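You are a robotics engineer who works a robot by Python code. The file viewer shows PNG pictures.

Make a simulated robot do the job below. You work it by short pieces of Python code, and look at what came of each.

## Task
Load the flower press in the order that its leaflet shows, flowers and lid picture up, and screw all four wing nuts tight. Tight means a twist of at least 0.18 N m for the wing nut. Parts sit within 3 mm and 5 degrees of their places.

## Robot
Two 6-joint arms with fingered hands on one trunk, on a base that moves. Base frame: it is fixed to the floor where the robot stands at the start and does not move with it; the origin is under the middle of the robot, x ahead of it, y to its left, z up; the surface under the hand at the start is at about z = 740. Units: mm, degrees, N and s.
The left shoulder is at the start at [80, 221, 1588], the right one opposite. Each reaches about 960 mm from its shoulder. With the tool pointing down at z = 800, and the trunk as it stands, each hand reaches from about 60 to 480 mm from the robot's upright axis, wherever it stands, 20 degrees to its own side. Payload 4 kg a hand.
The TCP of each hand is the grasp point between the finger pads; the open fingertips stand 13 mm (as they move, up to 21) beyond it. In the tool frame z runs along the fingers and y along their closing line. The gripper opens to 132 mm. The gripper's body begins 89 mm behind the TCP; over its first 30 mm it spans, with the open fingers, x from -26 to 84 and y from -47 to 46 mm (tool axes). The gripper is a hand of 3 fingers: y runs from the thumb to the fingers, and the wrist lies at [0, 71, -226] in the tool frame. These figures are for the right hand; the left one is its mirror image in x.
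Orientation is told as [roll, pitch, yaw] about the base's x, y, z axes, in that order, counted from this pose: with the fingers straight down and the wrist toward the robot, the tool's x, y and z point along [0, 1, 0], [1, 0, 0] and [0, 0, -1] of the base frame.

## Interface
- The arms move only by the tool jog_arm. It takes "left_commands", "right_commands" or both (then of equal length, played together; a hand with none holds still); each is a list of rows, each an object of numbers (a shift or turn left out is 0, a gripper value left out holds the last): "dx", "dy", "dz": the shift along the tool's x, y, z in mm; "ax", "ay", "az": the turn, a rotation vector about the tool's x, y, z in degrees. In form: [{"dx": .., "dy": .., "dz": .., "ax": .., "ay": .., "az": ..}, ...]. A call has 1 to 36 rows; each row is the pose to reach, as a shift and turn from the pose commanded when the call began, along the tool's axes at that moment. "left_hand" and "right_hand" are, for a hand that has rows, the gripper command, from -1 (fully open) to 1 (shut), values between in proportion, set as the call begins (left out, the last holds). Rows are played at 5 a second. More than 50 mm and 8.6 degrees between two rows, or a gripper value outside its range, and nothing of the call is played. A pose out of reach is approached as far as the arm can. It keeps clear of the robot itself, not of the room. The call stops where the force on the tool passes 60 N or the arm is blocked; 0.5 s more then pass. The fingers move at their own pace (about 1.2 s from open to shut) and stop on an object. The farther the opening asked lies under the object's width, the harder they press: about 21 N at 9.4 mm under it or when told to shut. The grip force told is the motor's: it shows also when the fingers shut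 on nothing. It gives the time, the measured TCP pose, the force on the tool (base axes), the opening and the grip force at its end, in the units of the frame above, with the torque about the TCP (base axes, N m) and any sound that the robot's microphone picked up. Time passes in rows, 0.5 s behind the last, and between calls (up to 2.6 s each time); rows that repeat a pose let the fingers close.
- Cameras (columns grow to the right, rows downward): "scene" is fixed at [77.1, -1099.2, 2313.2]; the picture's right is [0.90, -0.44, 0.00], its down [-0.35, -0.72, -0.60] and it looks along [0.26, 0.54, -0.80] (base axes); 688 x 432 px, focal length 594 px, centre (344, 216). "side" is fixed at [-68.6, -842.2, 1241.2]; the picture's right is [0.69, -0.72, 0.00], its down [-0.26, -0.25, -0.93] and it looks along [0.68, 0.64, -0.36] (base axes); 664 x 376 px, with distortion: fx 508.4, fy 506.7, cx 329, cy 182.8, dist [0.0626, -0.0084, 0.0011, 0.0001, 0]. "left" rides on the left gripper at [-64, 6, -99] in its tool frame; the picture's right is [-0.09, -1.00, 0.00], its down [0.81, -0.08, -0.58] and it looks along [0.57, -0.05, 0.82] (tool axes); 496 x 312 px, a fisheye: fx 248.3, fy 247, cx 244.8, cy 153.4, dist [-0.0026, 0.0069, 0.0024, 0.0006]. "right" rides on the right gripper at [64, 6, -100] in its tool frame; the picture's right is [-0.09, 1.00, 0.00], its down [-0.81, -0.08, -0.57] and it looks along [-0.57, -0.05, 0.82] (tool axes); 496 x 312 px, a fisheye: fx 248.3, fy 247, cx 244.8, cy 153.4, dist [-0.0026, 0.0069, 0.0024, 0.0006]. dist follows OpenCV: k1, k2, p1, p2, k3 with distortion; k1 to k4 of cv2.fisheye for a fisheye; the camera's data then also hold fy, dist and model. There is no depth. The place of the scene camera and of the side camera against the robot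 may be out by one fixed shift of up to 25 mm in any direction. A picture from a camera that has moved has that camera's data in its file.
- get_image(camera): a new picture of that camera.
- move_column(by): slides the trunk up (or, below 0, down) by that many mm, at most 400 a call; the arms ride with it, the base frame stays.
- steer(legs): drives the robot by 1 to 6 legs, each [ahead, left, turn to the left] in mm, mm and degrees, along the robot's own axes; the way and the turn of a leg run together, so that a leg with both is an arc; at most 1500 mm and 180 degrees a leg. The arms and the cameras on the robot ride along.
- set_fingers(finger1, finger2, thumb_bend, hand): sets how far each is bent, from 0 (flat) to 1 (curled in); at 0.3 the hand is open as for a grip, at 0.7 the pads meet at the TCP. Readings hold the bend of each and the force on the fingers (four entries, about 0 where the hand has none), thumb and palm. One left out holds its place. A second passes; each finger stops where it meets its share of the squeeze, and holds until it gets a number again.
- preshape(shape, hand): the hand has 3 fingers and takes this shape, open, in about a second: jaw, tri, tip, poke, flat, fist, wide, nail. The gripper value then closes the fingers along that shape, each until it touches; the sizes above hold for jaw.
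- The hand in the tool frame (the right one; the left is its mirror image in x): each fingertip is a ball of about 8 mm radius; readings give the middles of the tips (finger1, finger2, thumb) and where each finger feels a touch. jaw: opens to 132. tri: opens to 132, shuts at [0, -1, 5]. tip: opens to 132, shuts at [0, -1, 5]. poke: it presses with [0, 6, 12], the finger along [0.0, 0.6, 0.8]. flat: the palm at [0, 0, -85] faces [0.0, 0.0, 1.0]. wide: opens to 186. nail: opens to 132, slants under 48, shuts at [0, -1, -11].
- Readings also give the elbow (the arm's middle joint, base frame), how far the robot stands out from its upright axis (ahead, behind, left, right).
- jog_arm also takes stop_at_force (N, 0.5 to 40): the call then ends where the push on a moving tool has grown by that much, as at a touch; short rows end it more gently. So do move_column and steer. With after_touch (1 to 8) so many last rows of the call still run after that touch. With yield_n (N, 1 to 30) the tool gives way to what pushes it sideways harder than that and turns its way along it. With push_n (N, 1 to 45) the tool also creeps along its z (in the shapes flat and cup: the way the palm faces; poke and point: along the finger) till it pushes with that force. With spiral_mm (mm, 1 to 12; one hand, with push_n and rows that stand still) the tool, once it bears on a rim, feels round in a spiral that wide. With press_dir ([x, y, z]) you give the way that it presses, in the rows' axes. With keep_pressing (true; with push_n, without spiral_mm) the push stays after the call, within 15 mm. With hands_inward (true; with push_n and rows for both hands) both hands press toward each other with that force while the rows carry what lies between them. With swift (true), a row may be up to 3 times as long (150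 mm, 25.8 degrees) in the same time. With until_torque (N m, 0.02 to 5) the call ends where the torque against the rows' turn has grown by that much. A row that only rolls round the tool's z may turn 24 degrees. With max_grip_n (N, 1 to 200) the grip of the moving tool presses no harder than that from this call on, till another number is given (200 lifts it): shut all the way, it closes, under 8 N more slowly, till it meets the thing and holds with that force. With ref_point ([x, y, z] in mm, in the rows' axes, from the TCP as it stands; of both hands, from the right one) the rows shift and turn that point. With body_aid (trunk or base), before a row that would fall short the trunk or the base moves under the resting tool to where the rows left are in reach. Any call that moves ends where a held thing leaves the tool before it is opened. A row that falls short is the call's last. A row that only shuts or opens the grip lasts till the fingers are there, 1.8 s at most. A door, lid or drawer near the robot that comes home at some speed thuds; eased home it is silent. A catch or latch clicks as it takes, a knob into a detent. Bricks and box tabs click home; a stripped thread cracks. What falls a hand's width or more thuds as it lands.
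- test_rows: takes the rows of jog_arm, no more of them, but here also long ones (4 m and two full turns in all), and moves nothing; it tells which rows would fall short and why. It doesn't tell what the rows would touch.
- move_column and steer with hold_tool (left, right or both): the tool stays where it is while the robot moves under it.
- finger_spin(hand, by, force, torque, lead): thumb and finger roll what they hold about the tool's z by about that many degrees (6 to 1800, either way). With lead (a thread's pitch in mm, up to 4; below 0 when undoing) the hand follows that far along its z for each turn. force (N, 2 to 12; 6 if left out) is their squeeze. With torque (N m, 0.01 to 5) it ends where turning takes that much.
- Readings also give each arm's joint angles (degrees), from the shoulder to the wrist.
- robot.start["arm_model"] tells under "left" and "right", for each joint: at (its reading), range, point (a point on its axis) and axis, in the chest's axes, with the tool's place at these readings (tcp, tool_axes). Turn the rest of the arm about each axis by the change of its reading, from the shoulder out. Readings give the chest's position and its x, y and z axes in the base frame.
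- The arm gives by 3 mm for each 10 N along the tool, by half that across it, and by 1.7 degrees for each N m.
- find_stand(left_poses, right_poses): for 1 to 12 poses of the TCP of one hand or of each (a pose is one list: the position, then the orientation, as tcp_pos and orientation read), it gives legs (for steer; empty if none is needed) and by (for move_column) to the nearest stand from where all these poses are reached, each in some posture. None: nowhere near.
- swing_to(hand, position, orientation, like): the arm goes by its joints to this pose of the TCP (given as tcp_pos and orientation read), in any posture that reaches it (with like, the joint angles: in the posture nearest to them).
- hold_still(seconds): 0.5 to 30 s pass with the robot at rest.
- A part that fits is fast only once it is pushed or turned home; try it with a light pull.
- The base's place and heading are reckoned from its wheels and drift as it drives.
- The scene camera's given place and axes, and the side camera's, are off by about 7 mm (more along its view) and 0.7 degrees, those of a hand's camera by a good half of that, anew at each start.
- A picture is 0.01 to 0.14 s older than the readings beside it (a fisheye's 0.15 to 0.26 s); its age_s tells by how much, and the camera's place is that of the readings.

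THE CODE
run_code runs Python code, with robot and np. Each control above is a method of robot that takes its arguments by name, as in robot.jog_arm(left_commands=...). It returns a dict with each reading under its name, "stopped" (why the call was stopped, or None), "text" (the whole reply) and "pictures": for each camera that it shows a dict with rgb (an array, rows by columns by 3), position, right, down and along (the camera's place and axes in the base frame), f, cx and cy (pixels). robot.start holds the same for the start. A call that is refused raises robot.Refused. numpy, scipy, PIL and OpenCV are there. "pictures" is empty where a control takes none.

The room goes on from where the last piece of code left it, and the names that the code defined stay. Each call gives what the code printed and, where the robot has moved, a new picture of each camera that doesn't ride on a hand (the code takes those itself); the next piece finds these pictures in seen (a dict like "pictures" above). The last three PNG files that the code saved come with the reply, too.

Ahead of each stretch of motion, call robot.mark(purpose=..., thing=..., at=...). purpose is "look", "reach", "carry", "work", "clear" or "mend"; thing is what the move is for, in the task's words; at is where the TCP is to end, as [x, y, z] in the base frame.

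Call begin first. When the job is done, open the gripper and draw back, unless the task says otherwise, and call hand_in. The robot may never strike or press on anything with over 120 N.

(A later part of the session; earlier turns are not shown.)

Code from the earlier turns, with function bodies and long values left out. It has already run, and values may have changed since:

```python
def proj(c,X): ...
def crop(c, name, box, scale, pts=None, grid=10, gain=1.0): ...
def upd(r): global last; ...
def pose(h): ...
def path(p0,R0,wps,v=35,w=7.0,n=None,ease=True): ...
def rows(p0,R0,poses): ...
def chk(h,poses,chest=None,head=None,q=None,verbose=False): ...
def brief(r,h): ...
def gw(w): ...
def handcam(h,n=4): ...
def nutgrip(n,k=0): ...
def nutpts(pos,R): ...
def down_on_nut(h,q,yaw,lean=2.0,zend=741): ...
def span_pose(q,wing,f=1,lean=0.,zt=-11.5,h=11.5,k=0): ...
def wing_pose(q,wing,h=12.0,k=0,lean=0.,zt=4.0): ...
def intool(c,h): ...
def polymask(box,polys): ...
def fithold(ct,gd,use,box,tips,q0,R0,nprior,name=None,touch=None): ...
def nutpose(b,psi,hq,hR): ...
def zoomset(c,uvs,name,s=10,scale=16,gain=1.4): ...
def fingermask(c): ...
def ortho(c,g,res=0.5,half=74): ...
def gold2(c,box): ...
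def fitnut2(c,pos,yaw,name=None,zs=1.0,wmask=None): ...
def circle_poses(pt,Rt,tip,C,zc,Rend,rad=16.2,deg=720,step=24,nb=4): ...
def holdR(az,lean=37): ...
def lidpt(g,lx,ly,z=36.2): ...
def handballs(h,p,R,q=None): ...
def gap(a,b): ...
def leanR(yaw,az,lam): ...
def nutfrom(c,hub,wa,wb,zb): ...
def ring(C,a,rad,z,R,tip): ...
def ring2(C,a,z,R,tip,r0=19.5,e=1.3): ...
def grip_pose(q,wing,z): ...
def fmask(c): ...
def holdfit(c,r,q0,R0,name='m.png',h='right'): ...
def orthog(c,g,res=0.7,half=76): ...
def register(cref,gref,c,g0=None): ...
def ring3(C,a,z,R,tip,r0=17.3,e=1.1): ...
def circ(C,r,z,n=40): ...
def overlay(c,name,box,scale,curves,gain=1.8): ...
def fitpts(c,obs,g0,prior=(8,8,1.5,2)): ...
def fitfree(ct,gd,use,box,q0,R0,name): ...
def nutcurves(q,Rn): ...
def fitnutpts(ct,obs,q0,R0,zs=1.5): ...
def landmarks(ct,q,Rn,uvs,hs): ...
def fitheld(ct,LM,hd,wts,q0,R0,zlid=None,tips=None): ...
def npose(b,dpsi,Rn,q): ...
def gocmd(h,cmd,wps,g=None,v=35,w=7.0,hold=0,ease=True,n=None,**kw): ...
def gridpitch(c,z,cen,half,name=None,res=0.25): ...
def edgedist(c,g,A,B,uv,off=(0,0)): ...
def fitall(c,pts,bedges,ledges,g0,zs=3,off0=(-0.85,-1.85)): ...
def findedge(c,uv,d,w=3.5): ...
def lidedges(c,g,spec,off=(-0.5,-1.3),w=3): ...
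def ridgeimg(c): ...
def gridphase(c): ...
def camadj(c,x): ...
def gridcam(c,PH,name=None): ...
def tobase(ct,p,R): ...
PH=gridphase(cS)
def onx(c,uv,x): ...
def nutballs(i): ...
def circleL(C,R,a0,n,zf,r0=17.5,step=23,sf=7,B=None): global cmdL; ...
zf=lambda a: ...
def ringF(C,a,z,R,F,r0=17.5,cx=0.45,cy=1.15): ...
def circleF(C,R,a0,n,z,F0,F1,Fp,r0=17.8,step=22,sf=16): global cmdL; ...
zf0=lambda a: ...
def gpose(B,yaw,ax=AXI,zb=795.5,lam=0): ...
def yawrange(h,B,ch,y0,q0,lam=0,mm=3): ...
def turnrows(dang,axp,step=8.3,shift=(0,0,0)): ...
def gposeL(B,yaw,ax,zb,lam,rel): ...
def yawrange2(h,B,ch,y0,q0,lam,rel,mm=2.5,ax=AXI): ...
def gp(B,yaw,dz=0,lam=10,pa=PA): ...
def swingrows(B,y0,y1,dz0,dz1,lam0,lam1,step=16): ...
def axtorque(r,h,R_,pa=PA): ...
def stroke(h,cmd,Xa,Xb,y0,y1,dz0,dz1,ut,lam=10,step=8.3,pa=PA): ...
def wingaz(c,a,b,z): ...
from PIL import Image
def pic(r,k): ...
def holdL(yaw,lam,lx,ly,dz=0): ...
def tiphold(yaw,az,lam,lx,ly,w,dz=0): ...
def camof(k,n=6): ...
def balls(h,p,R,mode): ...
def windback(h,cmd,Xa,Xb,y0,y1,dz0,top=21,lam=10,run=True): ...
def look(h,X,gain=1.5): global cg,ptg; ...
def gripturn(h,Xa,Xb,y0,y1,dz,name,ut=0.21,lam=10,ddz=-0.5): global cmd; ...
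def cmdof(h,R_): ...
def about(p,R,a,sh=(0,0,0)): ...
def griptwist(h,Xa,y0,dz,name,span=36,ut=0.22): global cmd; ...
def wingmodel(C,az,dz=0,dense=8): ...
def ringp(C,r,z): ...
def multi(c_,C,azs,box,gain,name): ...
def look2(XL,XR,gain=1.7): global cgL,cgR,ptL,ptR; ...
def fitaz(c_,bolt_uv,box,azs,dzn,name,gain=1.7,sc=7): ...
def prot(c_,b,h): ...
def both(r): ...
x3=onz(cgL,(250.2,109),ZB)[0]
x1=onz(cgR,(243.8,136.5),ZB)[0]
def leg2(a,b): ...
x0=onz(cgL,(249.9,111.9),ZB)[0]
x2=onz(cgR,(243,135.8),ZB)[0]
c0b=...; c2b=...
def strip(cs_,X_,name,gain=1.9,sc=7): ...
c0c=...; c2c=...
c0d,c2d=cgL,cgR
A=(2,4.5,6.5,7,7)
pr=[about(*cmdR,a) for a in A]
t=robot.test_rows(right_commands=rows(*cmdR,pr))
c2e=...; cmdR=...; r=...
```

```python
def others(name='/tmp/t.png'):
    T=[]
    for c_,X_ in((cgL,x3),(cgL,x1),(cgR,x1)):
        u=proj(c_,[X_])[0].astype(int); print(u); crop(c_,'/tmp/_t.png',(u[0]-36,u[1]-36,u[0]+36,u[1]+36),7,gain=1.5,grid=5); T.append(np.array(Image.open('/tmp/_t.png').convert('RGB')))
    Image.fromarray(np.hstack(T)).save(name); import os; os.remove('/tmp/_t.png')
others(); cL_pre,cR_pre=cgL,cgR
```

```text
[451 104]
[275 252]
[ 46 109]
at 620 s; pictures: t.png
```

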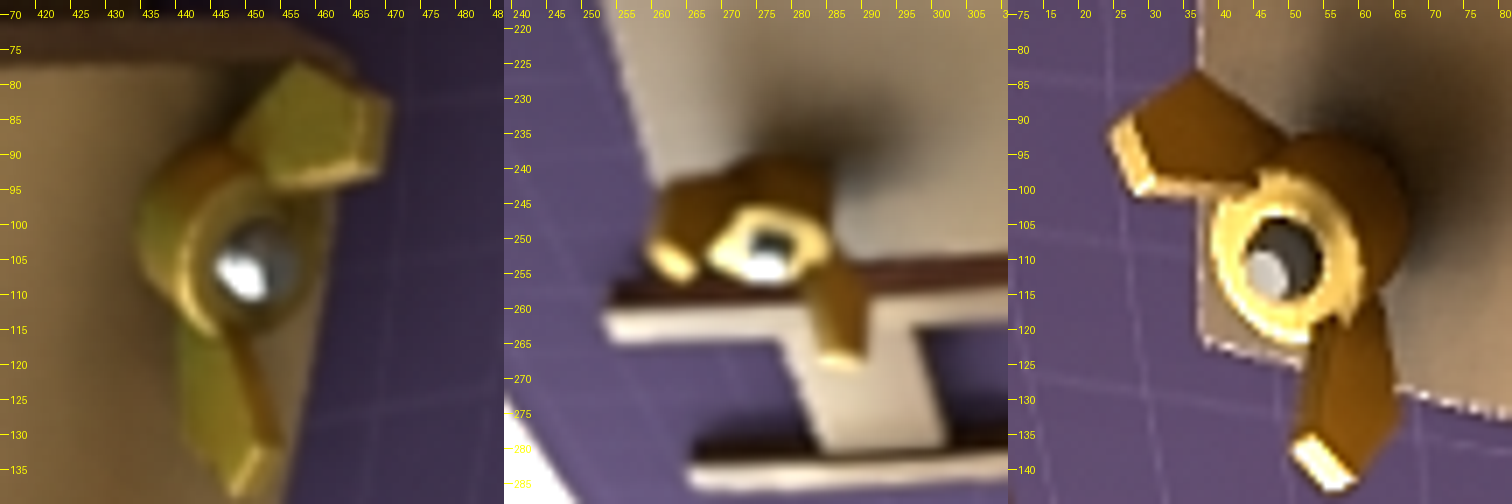

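```python
print('B3',wingaz(cgL,(467.5,87),(450.5,135),812),'B1',wingaz(cgR,(27,95),(55,139),812.5),wingaz(cgL,(262.7,253.3),(287,267.3),812.5))
robot.mark(purpose='work',thing='far-right wing nut (screw tight)',at=cmdR[0].round().tolist())
A=(4,12,20,27,33,37,40,42,44)
pr=[about(*cmdR,-a) for a in A]
r=upd(robot.jog_arm(right_commands=rows(*cmdR,pr),until_torque=0.34)); cmdR=pr[-1] if r['stopped'] is None else pose('right')
both(r); look2(x0,x2,1.9); c0f,c2f=cgL,cgR
Image.fromarray(strip([c2e,c2f],x2,'',1.6,9)).save('/tmp/b.png'); others()
```

```text
B3 (76.4, 27.7) B1 (128.3, 27.6) (127.4, 27.0)
left t 622.3 stop stopped in row 8 (right hand): the torque grew by the amount asked; the commanded pose is now the measured one pos [587.7, 273.2, 814.0] ori [-0.2, -10.0, 161.6] F [1.3, 0.1, -0.1] T [0.05, -0.03, 0.12] open 6.1 grip 20.5 ff [11.6, 5.8, 0.0, 0.0, 18.7, 0.0] q [-12.9, 6.0, 0.0, 91.9, 5.3, -68.2, 168.8]
   axis 0.128 [[-11.5, 7.4, 4.7], [12.5, -0.5, 1.7], [-0.6, -11.0, 3.1]] [[-13.2, 3.0, 6.2], [8.9, -4.8, 0.9], [1.4, -6.7, 4.3]]
right t 622.3 stop stopped in row 8 (right hand): the torque grew by the amount asked; the commanded pose is now the measured one pos [698.7, 177.0, 816.9] ori [0.1, -10.0, -10.2] F [-4.4, 0.1, 0.8] T [-0.01, -0.13, 0.22] open 0.8 grip 21.1 ff [6.8, 16.4, 0.0, 0.0, 18.6, 0.0] q [-21.4, 43.2, 0.0, 34.6, 17.6, -101.9, 36.4]
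   axis 0.247 [[12.1, -4.5, 0.0], [-12.4, 11.3, 5.9], [0.1, -5.6, 3.1]] [[5.3, -1.6, 2.4], [-13.2, 9.6, 13.1], [2.2, -1.6, 2.7]]
[]
  gridcam [ 1.91 -0.86 -0.06  0.18 -0.01 -0.14] 517 mad 0.2
left grid tcp [589.8 272.9 813.6]
  gridcam [ 1.87 -0.58 -0.15  0.23  0.15 -0.91] 504 mad 0.18
right grid tcp [698.4 176.4 815.8]
[448 104]
[274 252]
[ 90 208]
at 622 s; pictures: scene, side, a.png, b.png, t.png
```

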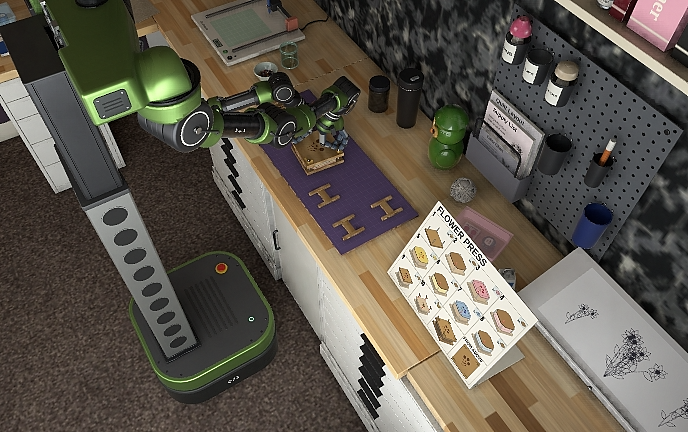

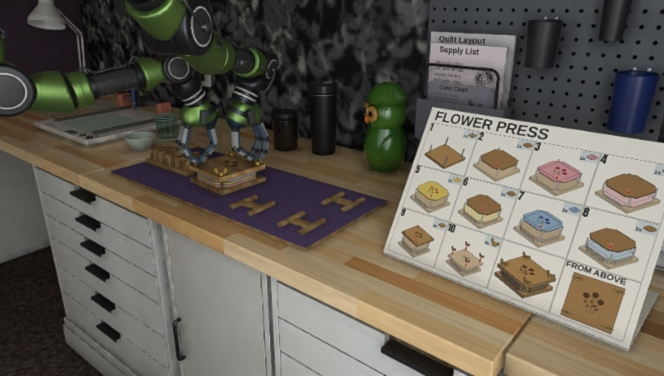

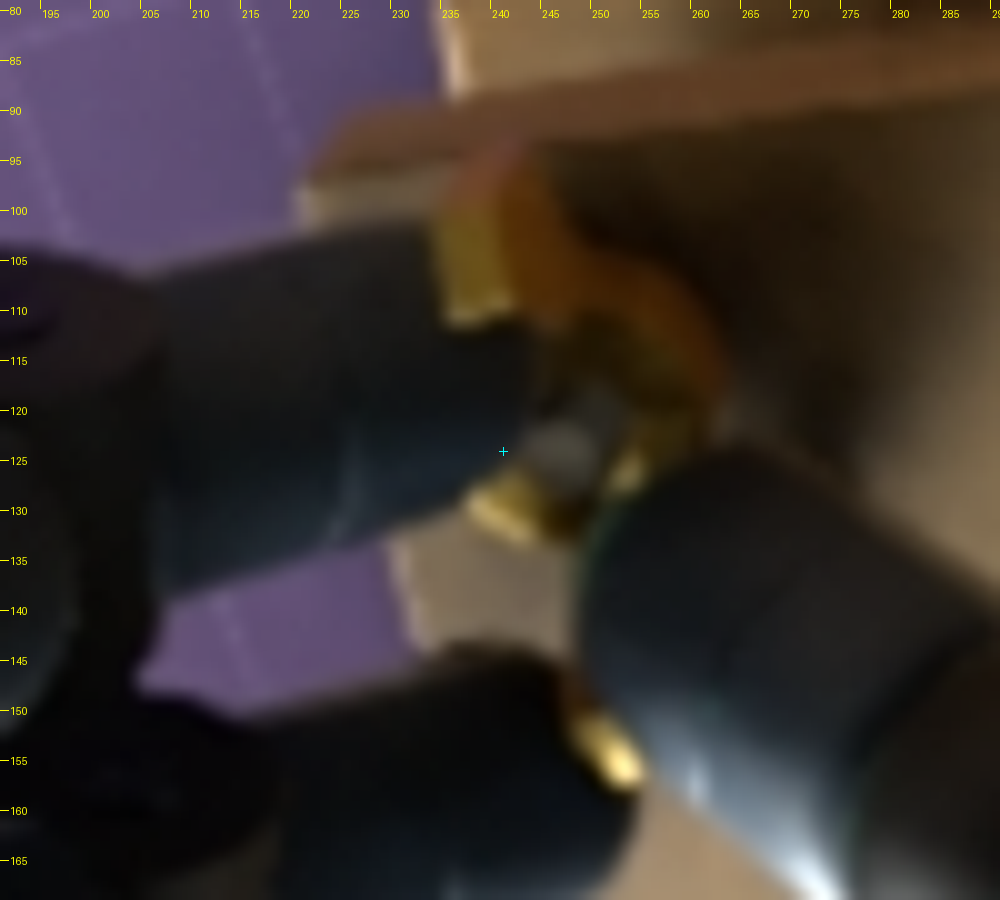

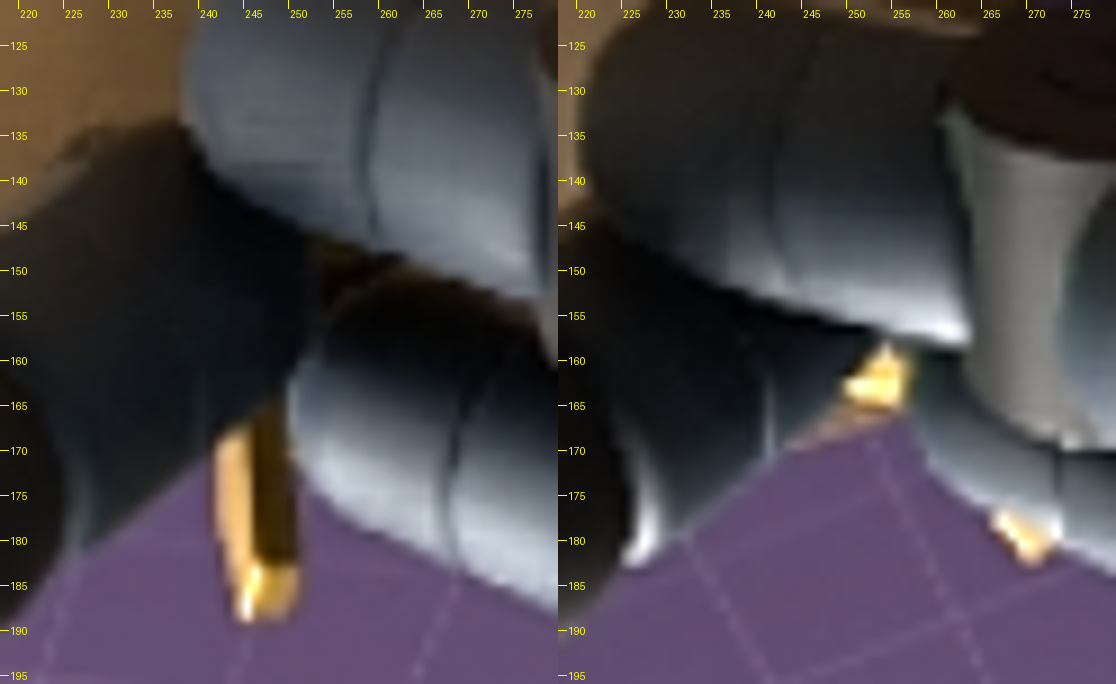

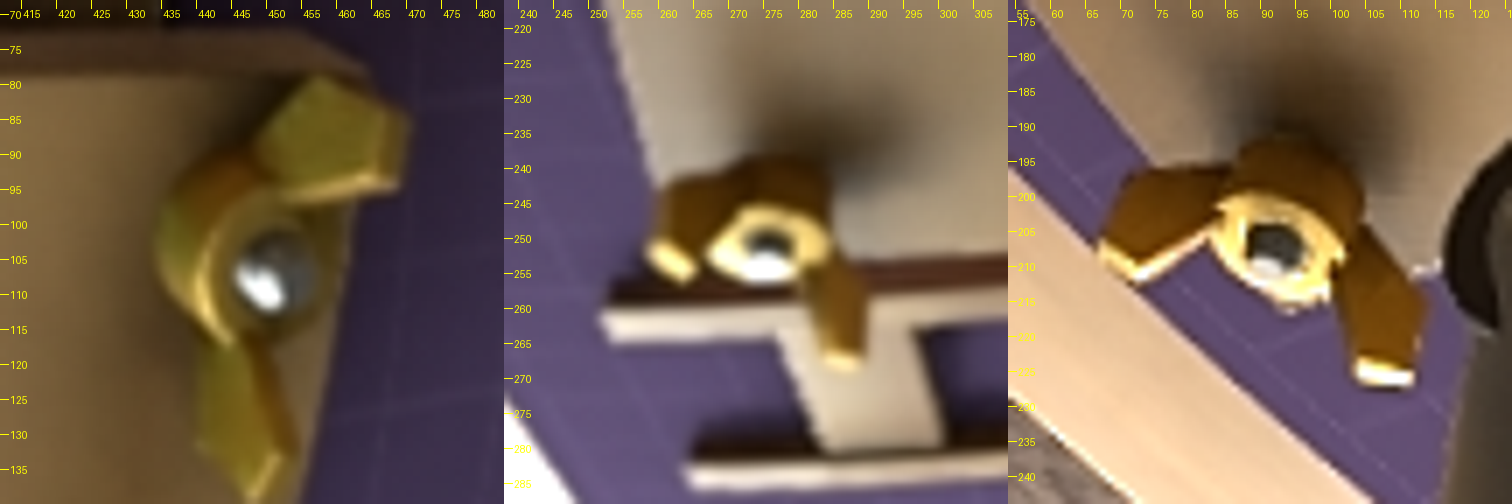

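```python
robot.mark(purpose='work',thing='near-left wing nut (screw tight)',at=pose('left')[0].round().tolist())
cmdL=pose('left'); cmdR=pose('right')
pl=[about(*cmdL,-a) for a in(0.5,1.5,3,4.5,5.5,5.5)]; pr=[about(*cmdR,a,(-0.5*a/8,0,0)) for a in(2,5,7,8,8,8)]
r=upd(robot.jog_arm(left_commands=rows(*cmdL,pl),right_commands=rows(*cmdR,pr))); cmdL=pl[-1]; cmdR=pr[-1]
both(r); look2(x0,x2,1.9); c0g,c2g=cgL,cgR
Image.fromarray(strip([c0f,c0g],x0,'',2.0,9)).save('/tmp/a.png'); Image.fromarray(strip([c2f,c2g],x2,'',1.6,9)).save('/tmp/b.png'); others()
```

```text
left t 623.8 stop None pos [587.5, 273.4, 813.7] ori [-0.4, -10.1, 156.5] F [2.7, 0.5, -0.4] T [0.02, 0.0, 0.27] open 6.2 grip 20.8 ff [14.5, 4.5, 0.0, 0.0, 21.0, 0.0] q [-12.6, 6.0, 0.0, 91.9, 8.0, -68.8, 163.1]
   axis 0.285 [[-12.2, 8.6, 5.2], [12.3, -1.8, 0.7], [-0.6, -11.0, 3.1]] [[-13.2, 4.4, 5.6], [7.7, -5.7, 0.2], [2.2, -7.1, 3.7]]
right t 623.8 stop None pos [697.5, 176.3, 815.6] ori [-0.4, -10.4, -2.6] F [-2.9, -0.4, 2.1] T [-0.02, -0.1, 0.02] open 0.7 grip 21.0 ff [11.4, 11.5, 0.1, 0.1, 16.3, 0.0] q [-21.9, 43.6, 0.0, 34.0, 14.2, -103.5, 29.6]
   axis 0.038 [[11.7, -4.1, -0.7], [-12.4, 11.3, 5.9], [-0.3, -4.9, 2.1]] [[4.6, -1.6, 0.9], [-7.6, 9.2, 13.9], [2.2, -0.7, 2.4]]
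[]
  gridcam [ 0.85 -1.48  0.14  0.19 -0.04  0.26] 491 mad 0.18
left grid tcp [589.6 272.9 813.4]
  gridcam [-0.49 -0.4   0.25  0.2  -0.05 -0.12] 492 mad 0.21
right grid tcp [697.4 176.3 816. ]
[449  88]
[284 252]
[ 75 191]
at 624 s; pictures: scene, side, a.png, b.png, t.png
```

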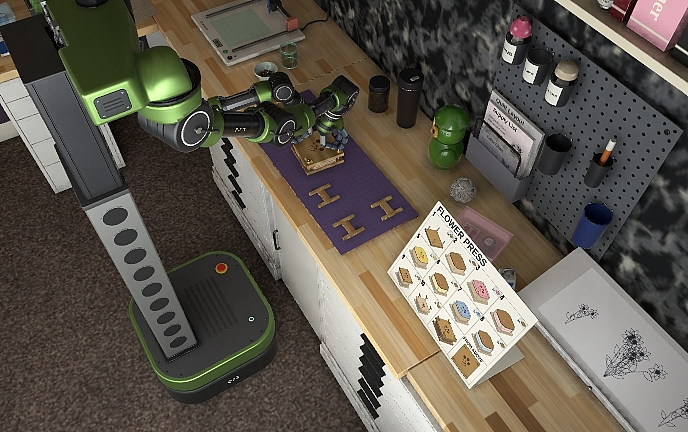

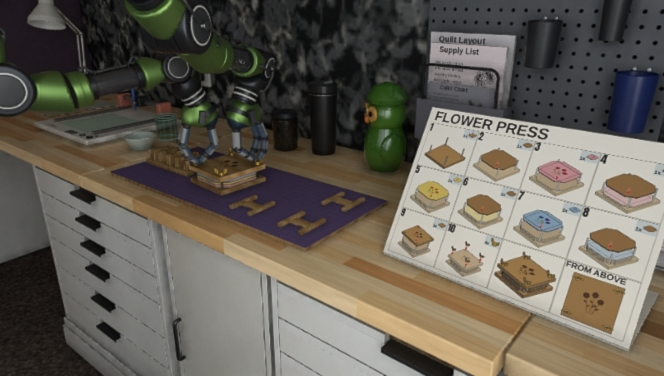

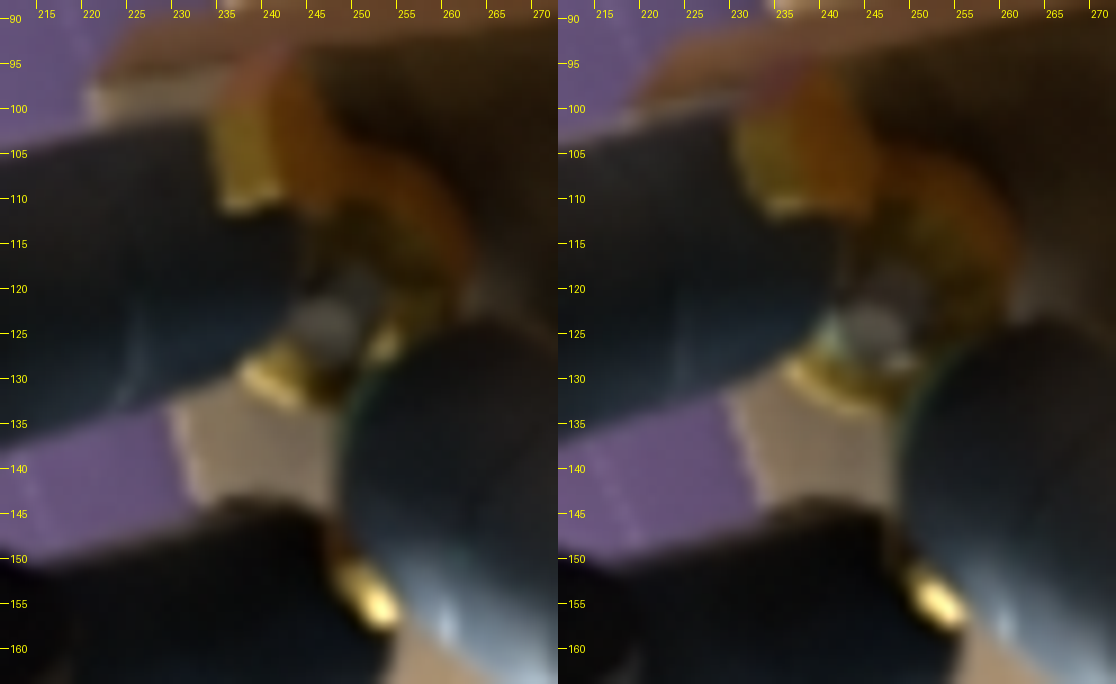

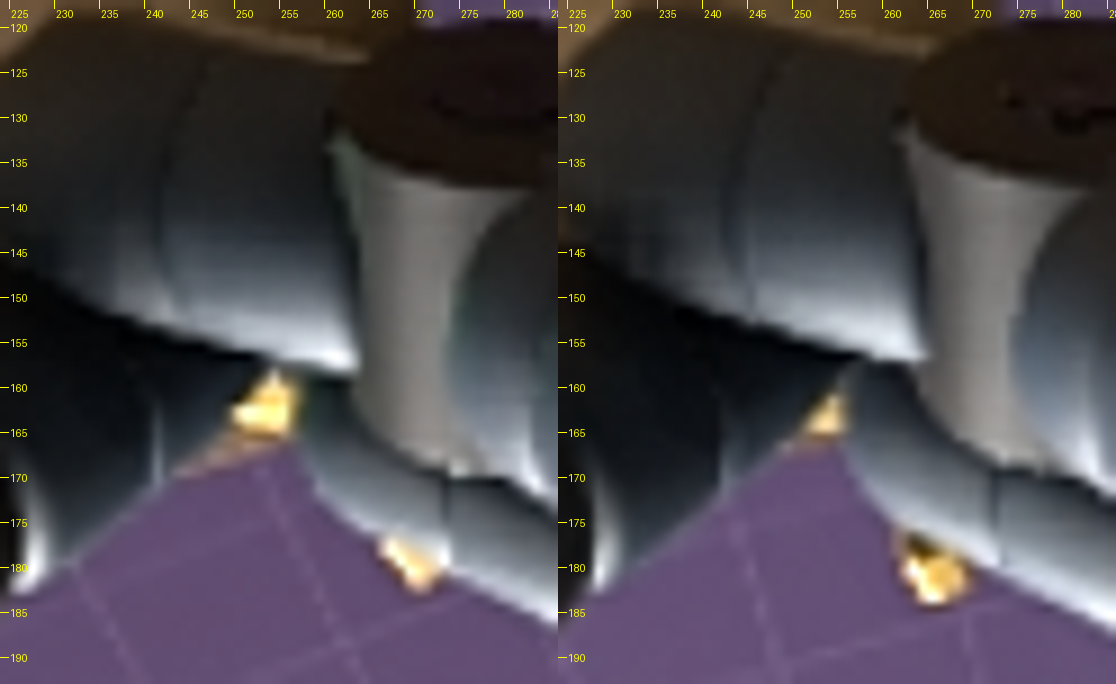

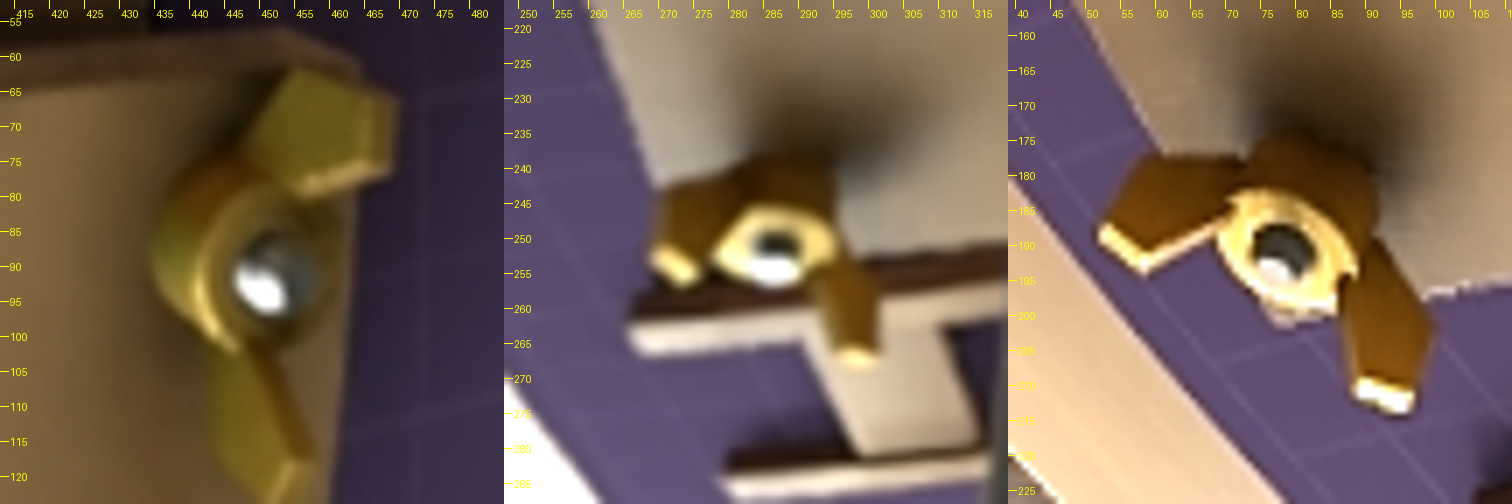

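```python
print('B3',wingaz(cgL,(466.7,71.5),(454.5,121),812),'B1',wingaz(cgR,(55.3,190.7),(92.3,211.3),812.5))
robot.mark(purpose='clear',thing='near-left and far-right wing nuts (ease the twist, let go)',at=(cmdL[0]+[0,0,24]).round().tolist())
pl=[about(*cmdL,a) for a in(2,4.5,6.3)]; pr=[(cmdR[0]+np.array([-0.4,0,0.4])*k/3,cmdR[1]) for k in(1,2,3)]
r=upd(robot.jog_arm(left_commands=rows(*cmdL,pl),right_commands=rows(*cmdR,pr))); cmdL=pl[-1]; cmdR=pr[-1]; both(r)
if r['stopped'] is None:
    up=(0.3,1,2.5,8,16,23)
    pl=[(cmdL[0]+[0,0,z],cmdL[1]) for z in up]; pr=[(cmdR[0]+[0,0,z],cmdR[1]) for z in up]
    r=upd(robot.jog_arm(left_commands=rows(*cmdL,pl),right_commands=rows(*cmdR,pr),left_hand=gw(22),right_hand=gw(22))); cmdL=pl[-1]; cmdR=pr[-1]; both(r)
look2(x0,x2,1.6); others()
```

```text
B3 (76.9, 27.0) B1 (127.6, 27.1)
left t 625.4 stop None pos [587.8, 272.9, 813.8] ori [-0.4, -10.2, 162.2] F [-0.4, 0.5, 0.2] T [0.05, -0.01, 0.09] open 6.2 grip 21.1 ff [11.6, 6.7, 0.1, 0.0, 16.9, 0.0] q [-13.1, 6.1, 0.0, 91.8, 4.7, -68.3, 169.8]
   axis 0.087 [[-12.2, 6.7, 3.8], [11.5, 0.3, 2.7], [-0.6, -11.0, 3.1]] [[-13.3, 3.1, 6.3], [8.9, -5.4, 0.5], [0.9, -6.8, 3.7]]
right t 625.4 stop None pos [697.2, 176.1, 815.5] ori [-0.3, -10.5, -2.6] F [-1.3, 1.5, 0.0] T [-0.04, -0.14, 0.05] open 0.6 grip 20.6 ff [12.1, 14.3, 0.0, 0.0, 15.7, 0.0] q [-21.9, 43.3, 0.0, 34.5, 14.2, -103.6, 29.6]
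   axis 0.057 [[12.0, -3.2, -0.2], [-12.4, 11.3, 5.9], [-0.3, -4.9, 2.1]] [[4.9, -1.0, 2.1], [-7.8, 9.9, 13.6], [1.1, -0.3, 2.3]]
[]
left t 628.0 stop None pos [588.7, 274.1, 836.4] ori [-0.3, -10.1, 162.1] F [0.7, 0.5, 0.9] T [0.03, -0.03, 0.0] open 22.3 grip 0.2 ff [0.0, 0.0, 0.0, 0.0, 0.1, 0.0] q [-13.0, 6.2, 0.0, 95.5, 4.8, -72.1, 169.9]
   axis 0.004 [[-12.8, 18.7, 5.2], [12.0, 19.2, 4.8], [0.2, -19.8, 4.2]] None
right t 628.0 stop None pos [697.0, 174.6, 839.8] ori [0.0, -10.2, -2.6] F [-1.3, 0.6, 0.1] T [0.01, -0.01, -0.03] open 22.5 grip 0.1 ff [0.0, 0.1, 0.0, 0.0, 0.0, 0.0] q [-21.8, 41.0, 0.0, 42.7, 14.8, -109.5, 31.1]
   axis -0.023 [[12.1, 19.4, 4.8], [-12.3, 19.2, 4.5], [0.9, -20.1, 4.1]] None
[]
  gridcam [ 0.76 -2.   -0.53  0.22 -0.07 -0.1 ] 560 mad 0.21
left grid tcp [589.4 272.6 835.5]
  gridcam [-0.68  0.39 -1.61  0.02 -0.13 -0.14] 485 mad 0.21
right grid tcp [696.4 175.2 838. ]
[431  91]
[275 231]
[ 86 168]
at 628 s; pictures: scene, side, a.png, b.png, t.png
```

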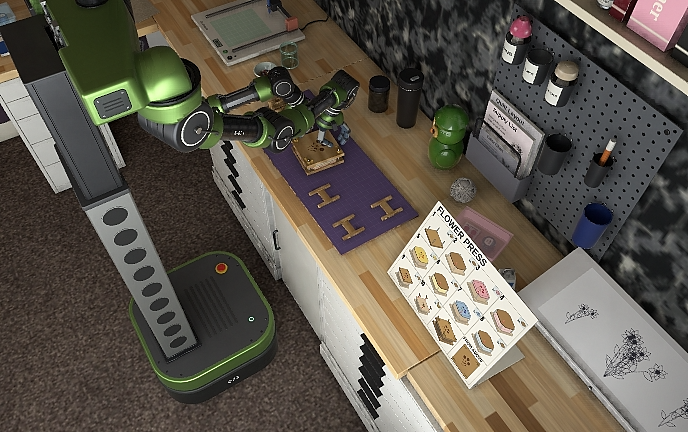

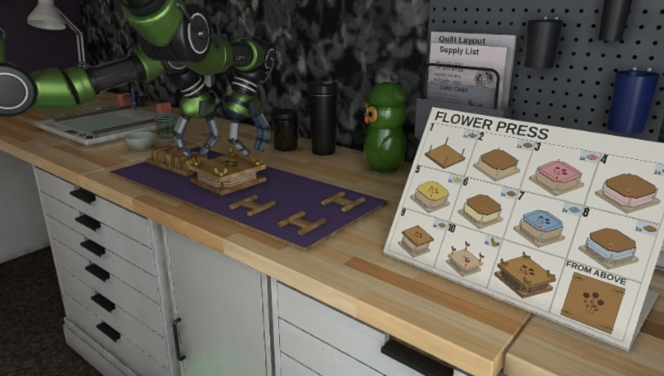

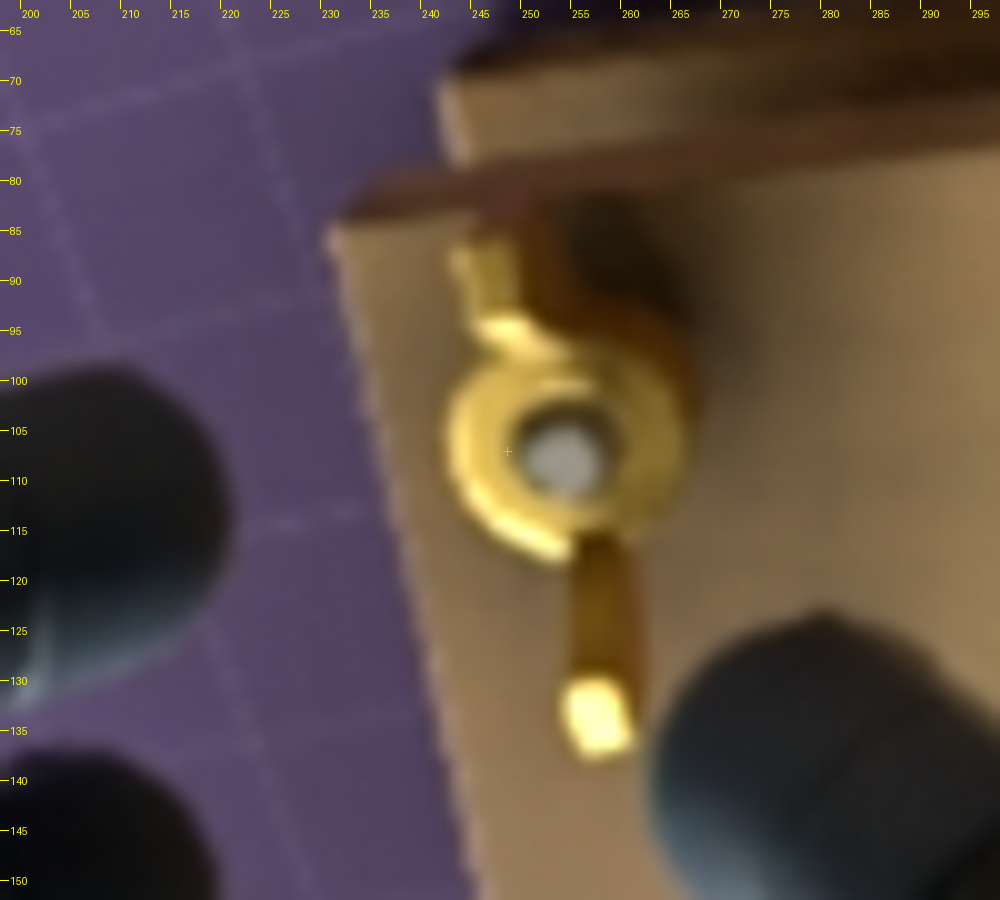

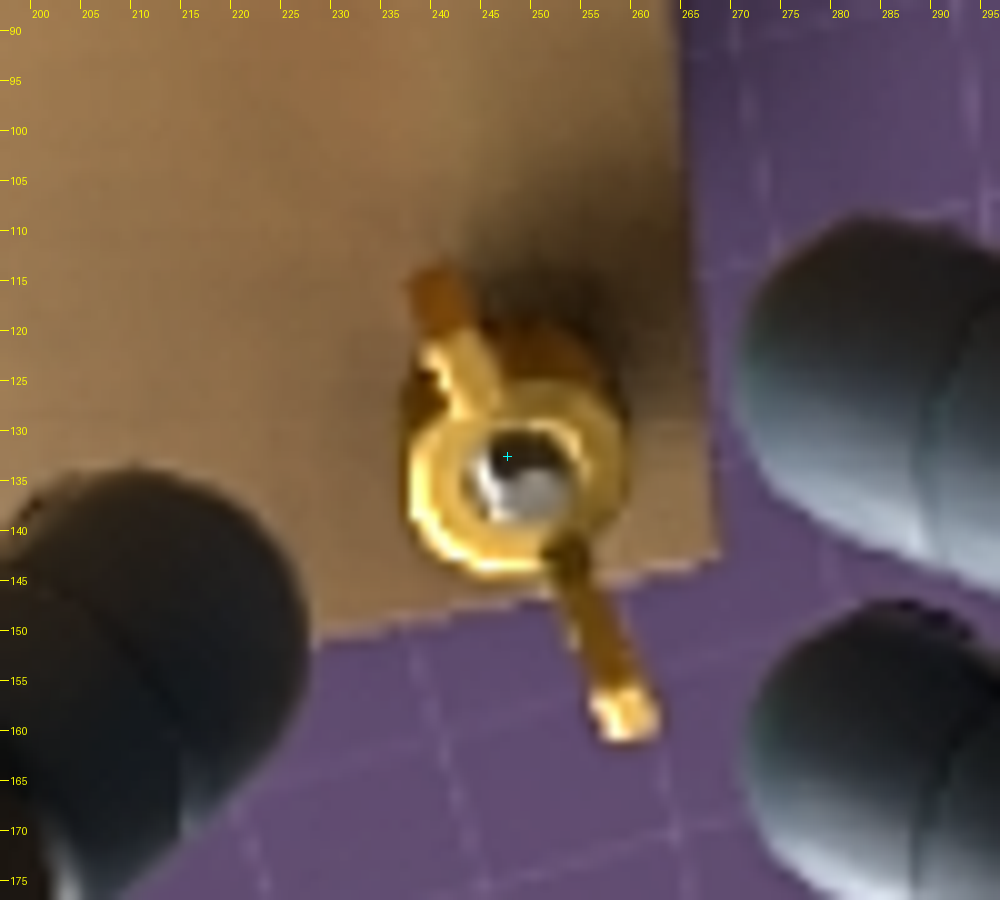

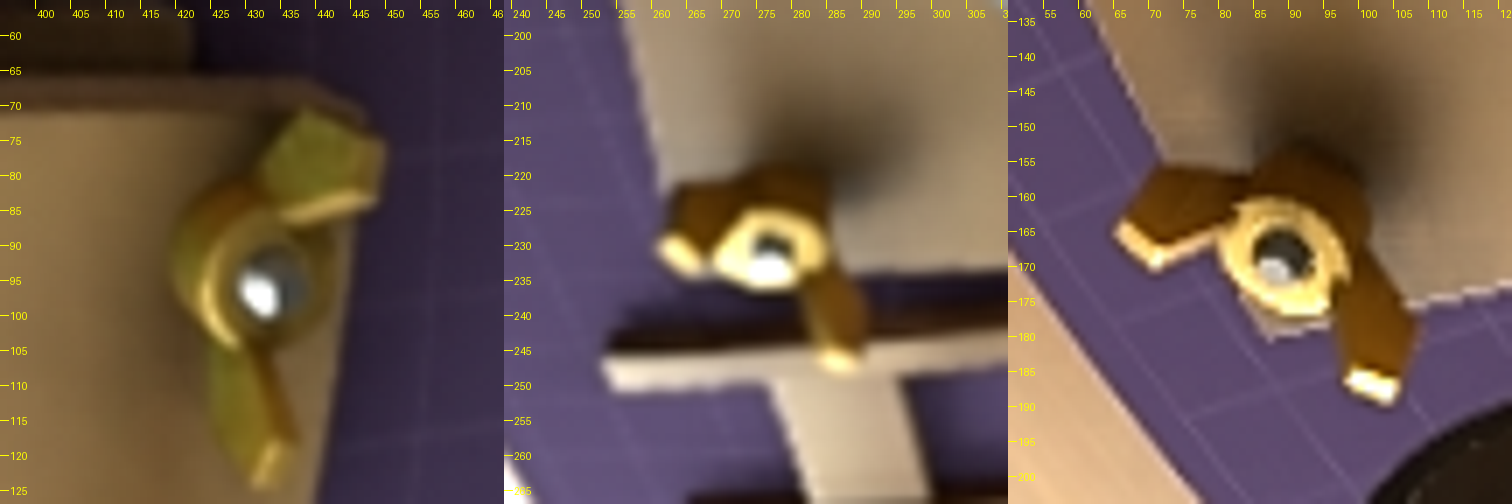

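```python
print('B0',wingaz(cgL,(246.8,90),(257.8,133.7),812),'B2',wingaz(cgR,(242.8,124),(259.4,158.3),812.5),'B3',wingaz(cgL,(447.3,79),(433.7,121),812),'B1',wingaz(cgR,(68.3,167),(101.8,186.8),812.5))
eL=(np.array([535,375,935.]),leanR(125,150,12)); eR=(np.array([590,55,935.]),leanR(-62,-125,14))
pl=path(*cmdL,[(cmdL[0]+[-6,14,34],leanR(153,325,6)),eL],v=28); n_=len(pl)+2
pl=path(*cmdL,[(cmdL[0]+[-6,14,34],leanR(153,325,6)),eL],n=n_); pr=path(*cmdR,[(cmdR[0]+[-14,-24,30],leanR(-24,190,10)),eR],n=n_)
chk('left',pl); chk('right',pr); print([int(gap(balls('left',*a,min(110,22+14*i)),balls('right',*b,min(110,22+14*i)))) for i,(a,b) in enumerate(zip(pl,pr))])
print([int((lambda b:(b[0][:,2]-b[1]).min())(balls('left',*b,min(110,22+14*i)))) for i,b in enumerate(pl)],[int((lambda b:(b[0][:,2]-b[1]).min())(balls('right',*b,min(110,22+14*i)))) for i,b in enumerate(pr)])
t=robot.test_rows(left_commands=rows(*cmdL,pl),right_commands=rows(*cmdR,pr)); print(t['text'][:300])
```

```text
B0 (91.7, 27.9) B2 (104.4, 27.9) B3 (76.2, 27.5) B1 (127.5, 27.4)
left 11 rows; margin 4.5 err 0.0 max step 6.1 end [ 16.  -5. 119.  47. -92. 115.]
right 11 rows; margin 1.6 err 0.0 max step 7.2 end [  -2.    8.  106.   52. -112.   86.]
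[17, 30, 47, 66, 75, 87, 102, 124, 151, 174, 186]
[826, 841, 854, 866, 879, 887, 894, 899, 903, 905, 906] [825, 832, 840, 849, 859, 871, 883, 892, 900, 906, 909]
every row is in reach
left fingertips at the last pose, as now bent (base frame): [[536.0, 397.0, 927.0], [517.0, 384.0, 925.0], [548.0, 359.0, 934.0]]
right fingertips at the last pose, as now bent (base frame): [[609.0, 45.0, 930.0], [588.0, 34.0, 924.0], [580.0, 73.0, 932.0]]
at 628 s; pictures: scene, side
```

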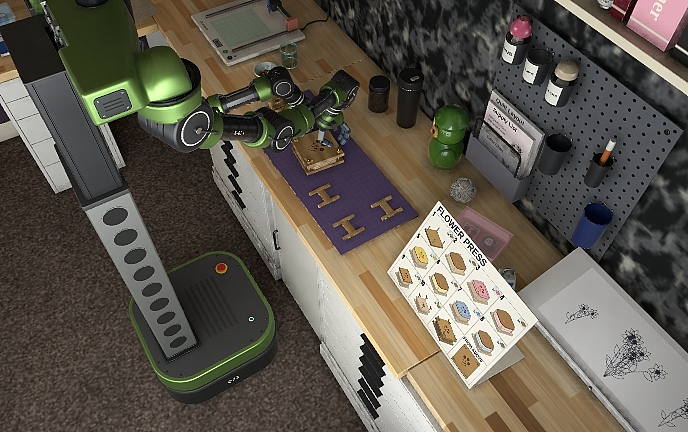

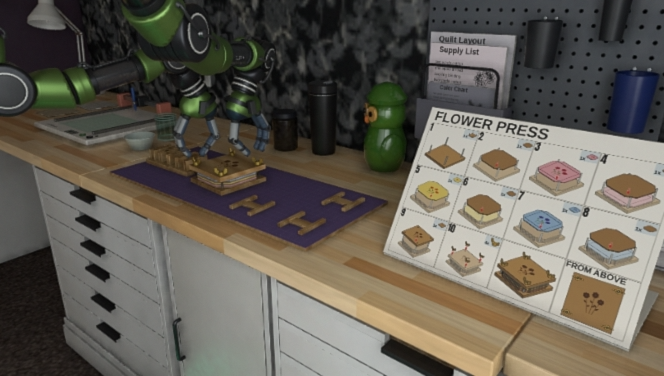

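```python
robot.mark(purpose='clear',thing='flower press (hands clear)',at=eR[0].tolist())
r=upd(robot.jog_arm(left_commands=rows(*cmdL,pl),right_commands=rows(*cmdR,pr),left_hand=gw(120),right_hand=gw(120))); brief(r,'left'); brief(r,'right'); print(r.get('sound'))
cFL=gridcam(handcam('left',10),PH,rs=0.15); cFR=gridcam(handcam('right',10),PH,rs=0.15); cFS=camof('side',16); cFC=camof('scene',16)
W=np.hstack([np.clip(cFL['rgb']*1.4,0,255),np.clip(cFR['rgb']*1.3,0,255)]).astype(np.uint8); Image.fromarray(W).resize((1984,624),Image.BICUBIC).save('/tmp/a.png')
crop(cFS,'/tmp/b.png',(178,140,278,205),12,gain=1.7,grid=5)
crop(cFC,'/tmp/t.png',(280,122,356,186),12,gain=1.2,grid=5)
```

```text
left t 631.4 stop None pos [537.1, 375.6, 934.8] ori [-5.2, 11.1, 124.5] F [0.5, 0.2, 0.3] T [0.02, 0.01, 0.02] open 120.9 grip 0.1 ff [0.0, 0.0, 0.0, 0.1, 0.0, 0.1] q [15.4, -4.5, 0.0, 119.6, 47.3, -91.7, 114.7]
right t 631.4 stop None pos [587.8, 55.9, 933.9] ori [12.3, 6.3, -61.9] F [0.2, -0.3, -0.1] T [-0.01, 0.01, -0.01] open 118.2 grip 0.0 ff [0.0, 0.1, 0.1, 0.1, 0.0, 0.0] q [-1.7, 7.3, 0.0, 106.7, 52.1, -112.0, 86.1]
None
  gridcam [-0.24 -0.31  2.59 -0.12 -0.11 -0.02] 188 mad 0.16
  gridcam [-0.62  5.97  0.41  0.01 -0.   -0.05] 65 mad 0.05
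at 631 s; pictures: scene, side, a.png, b.png, t.png
```

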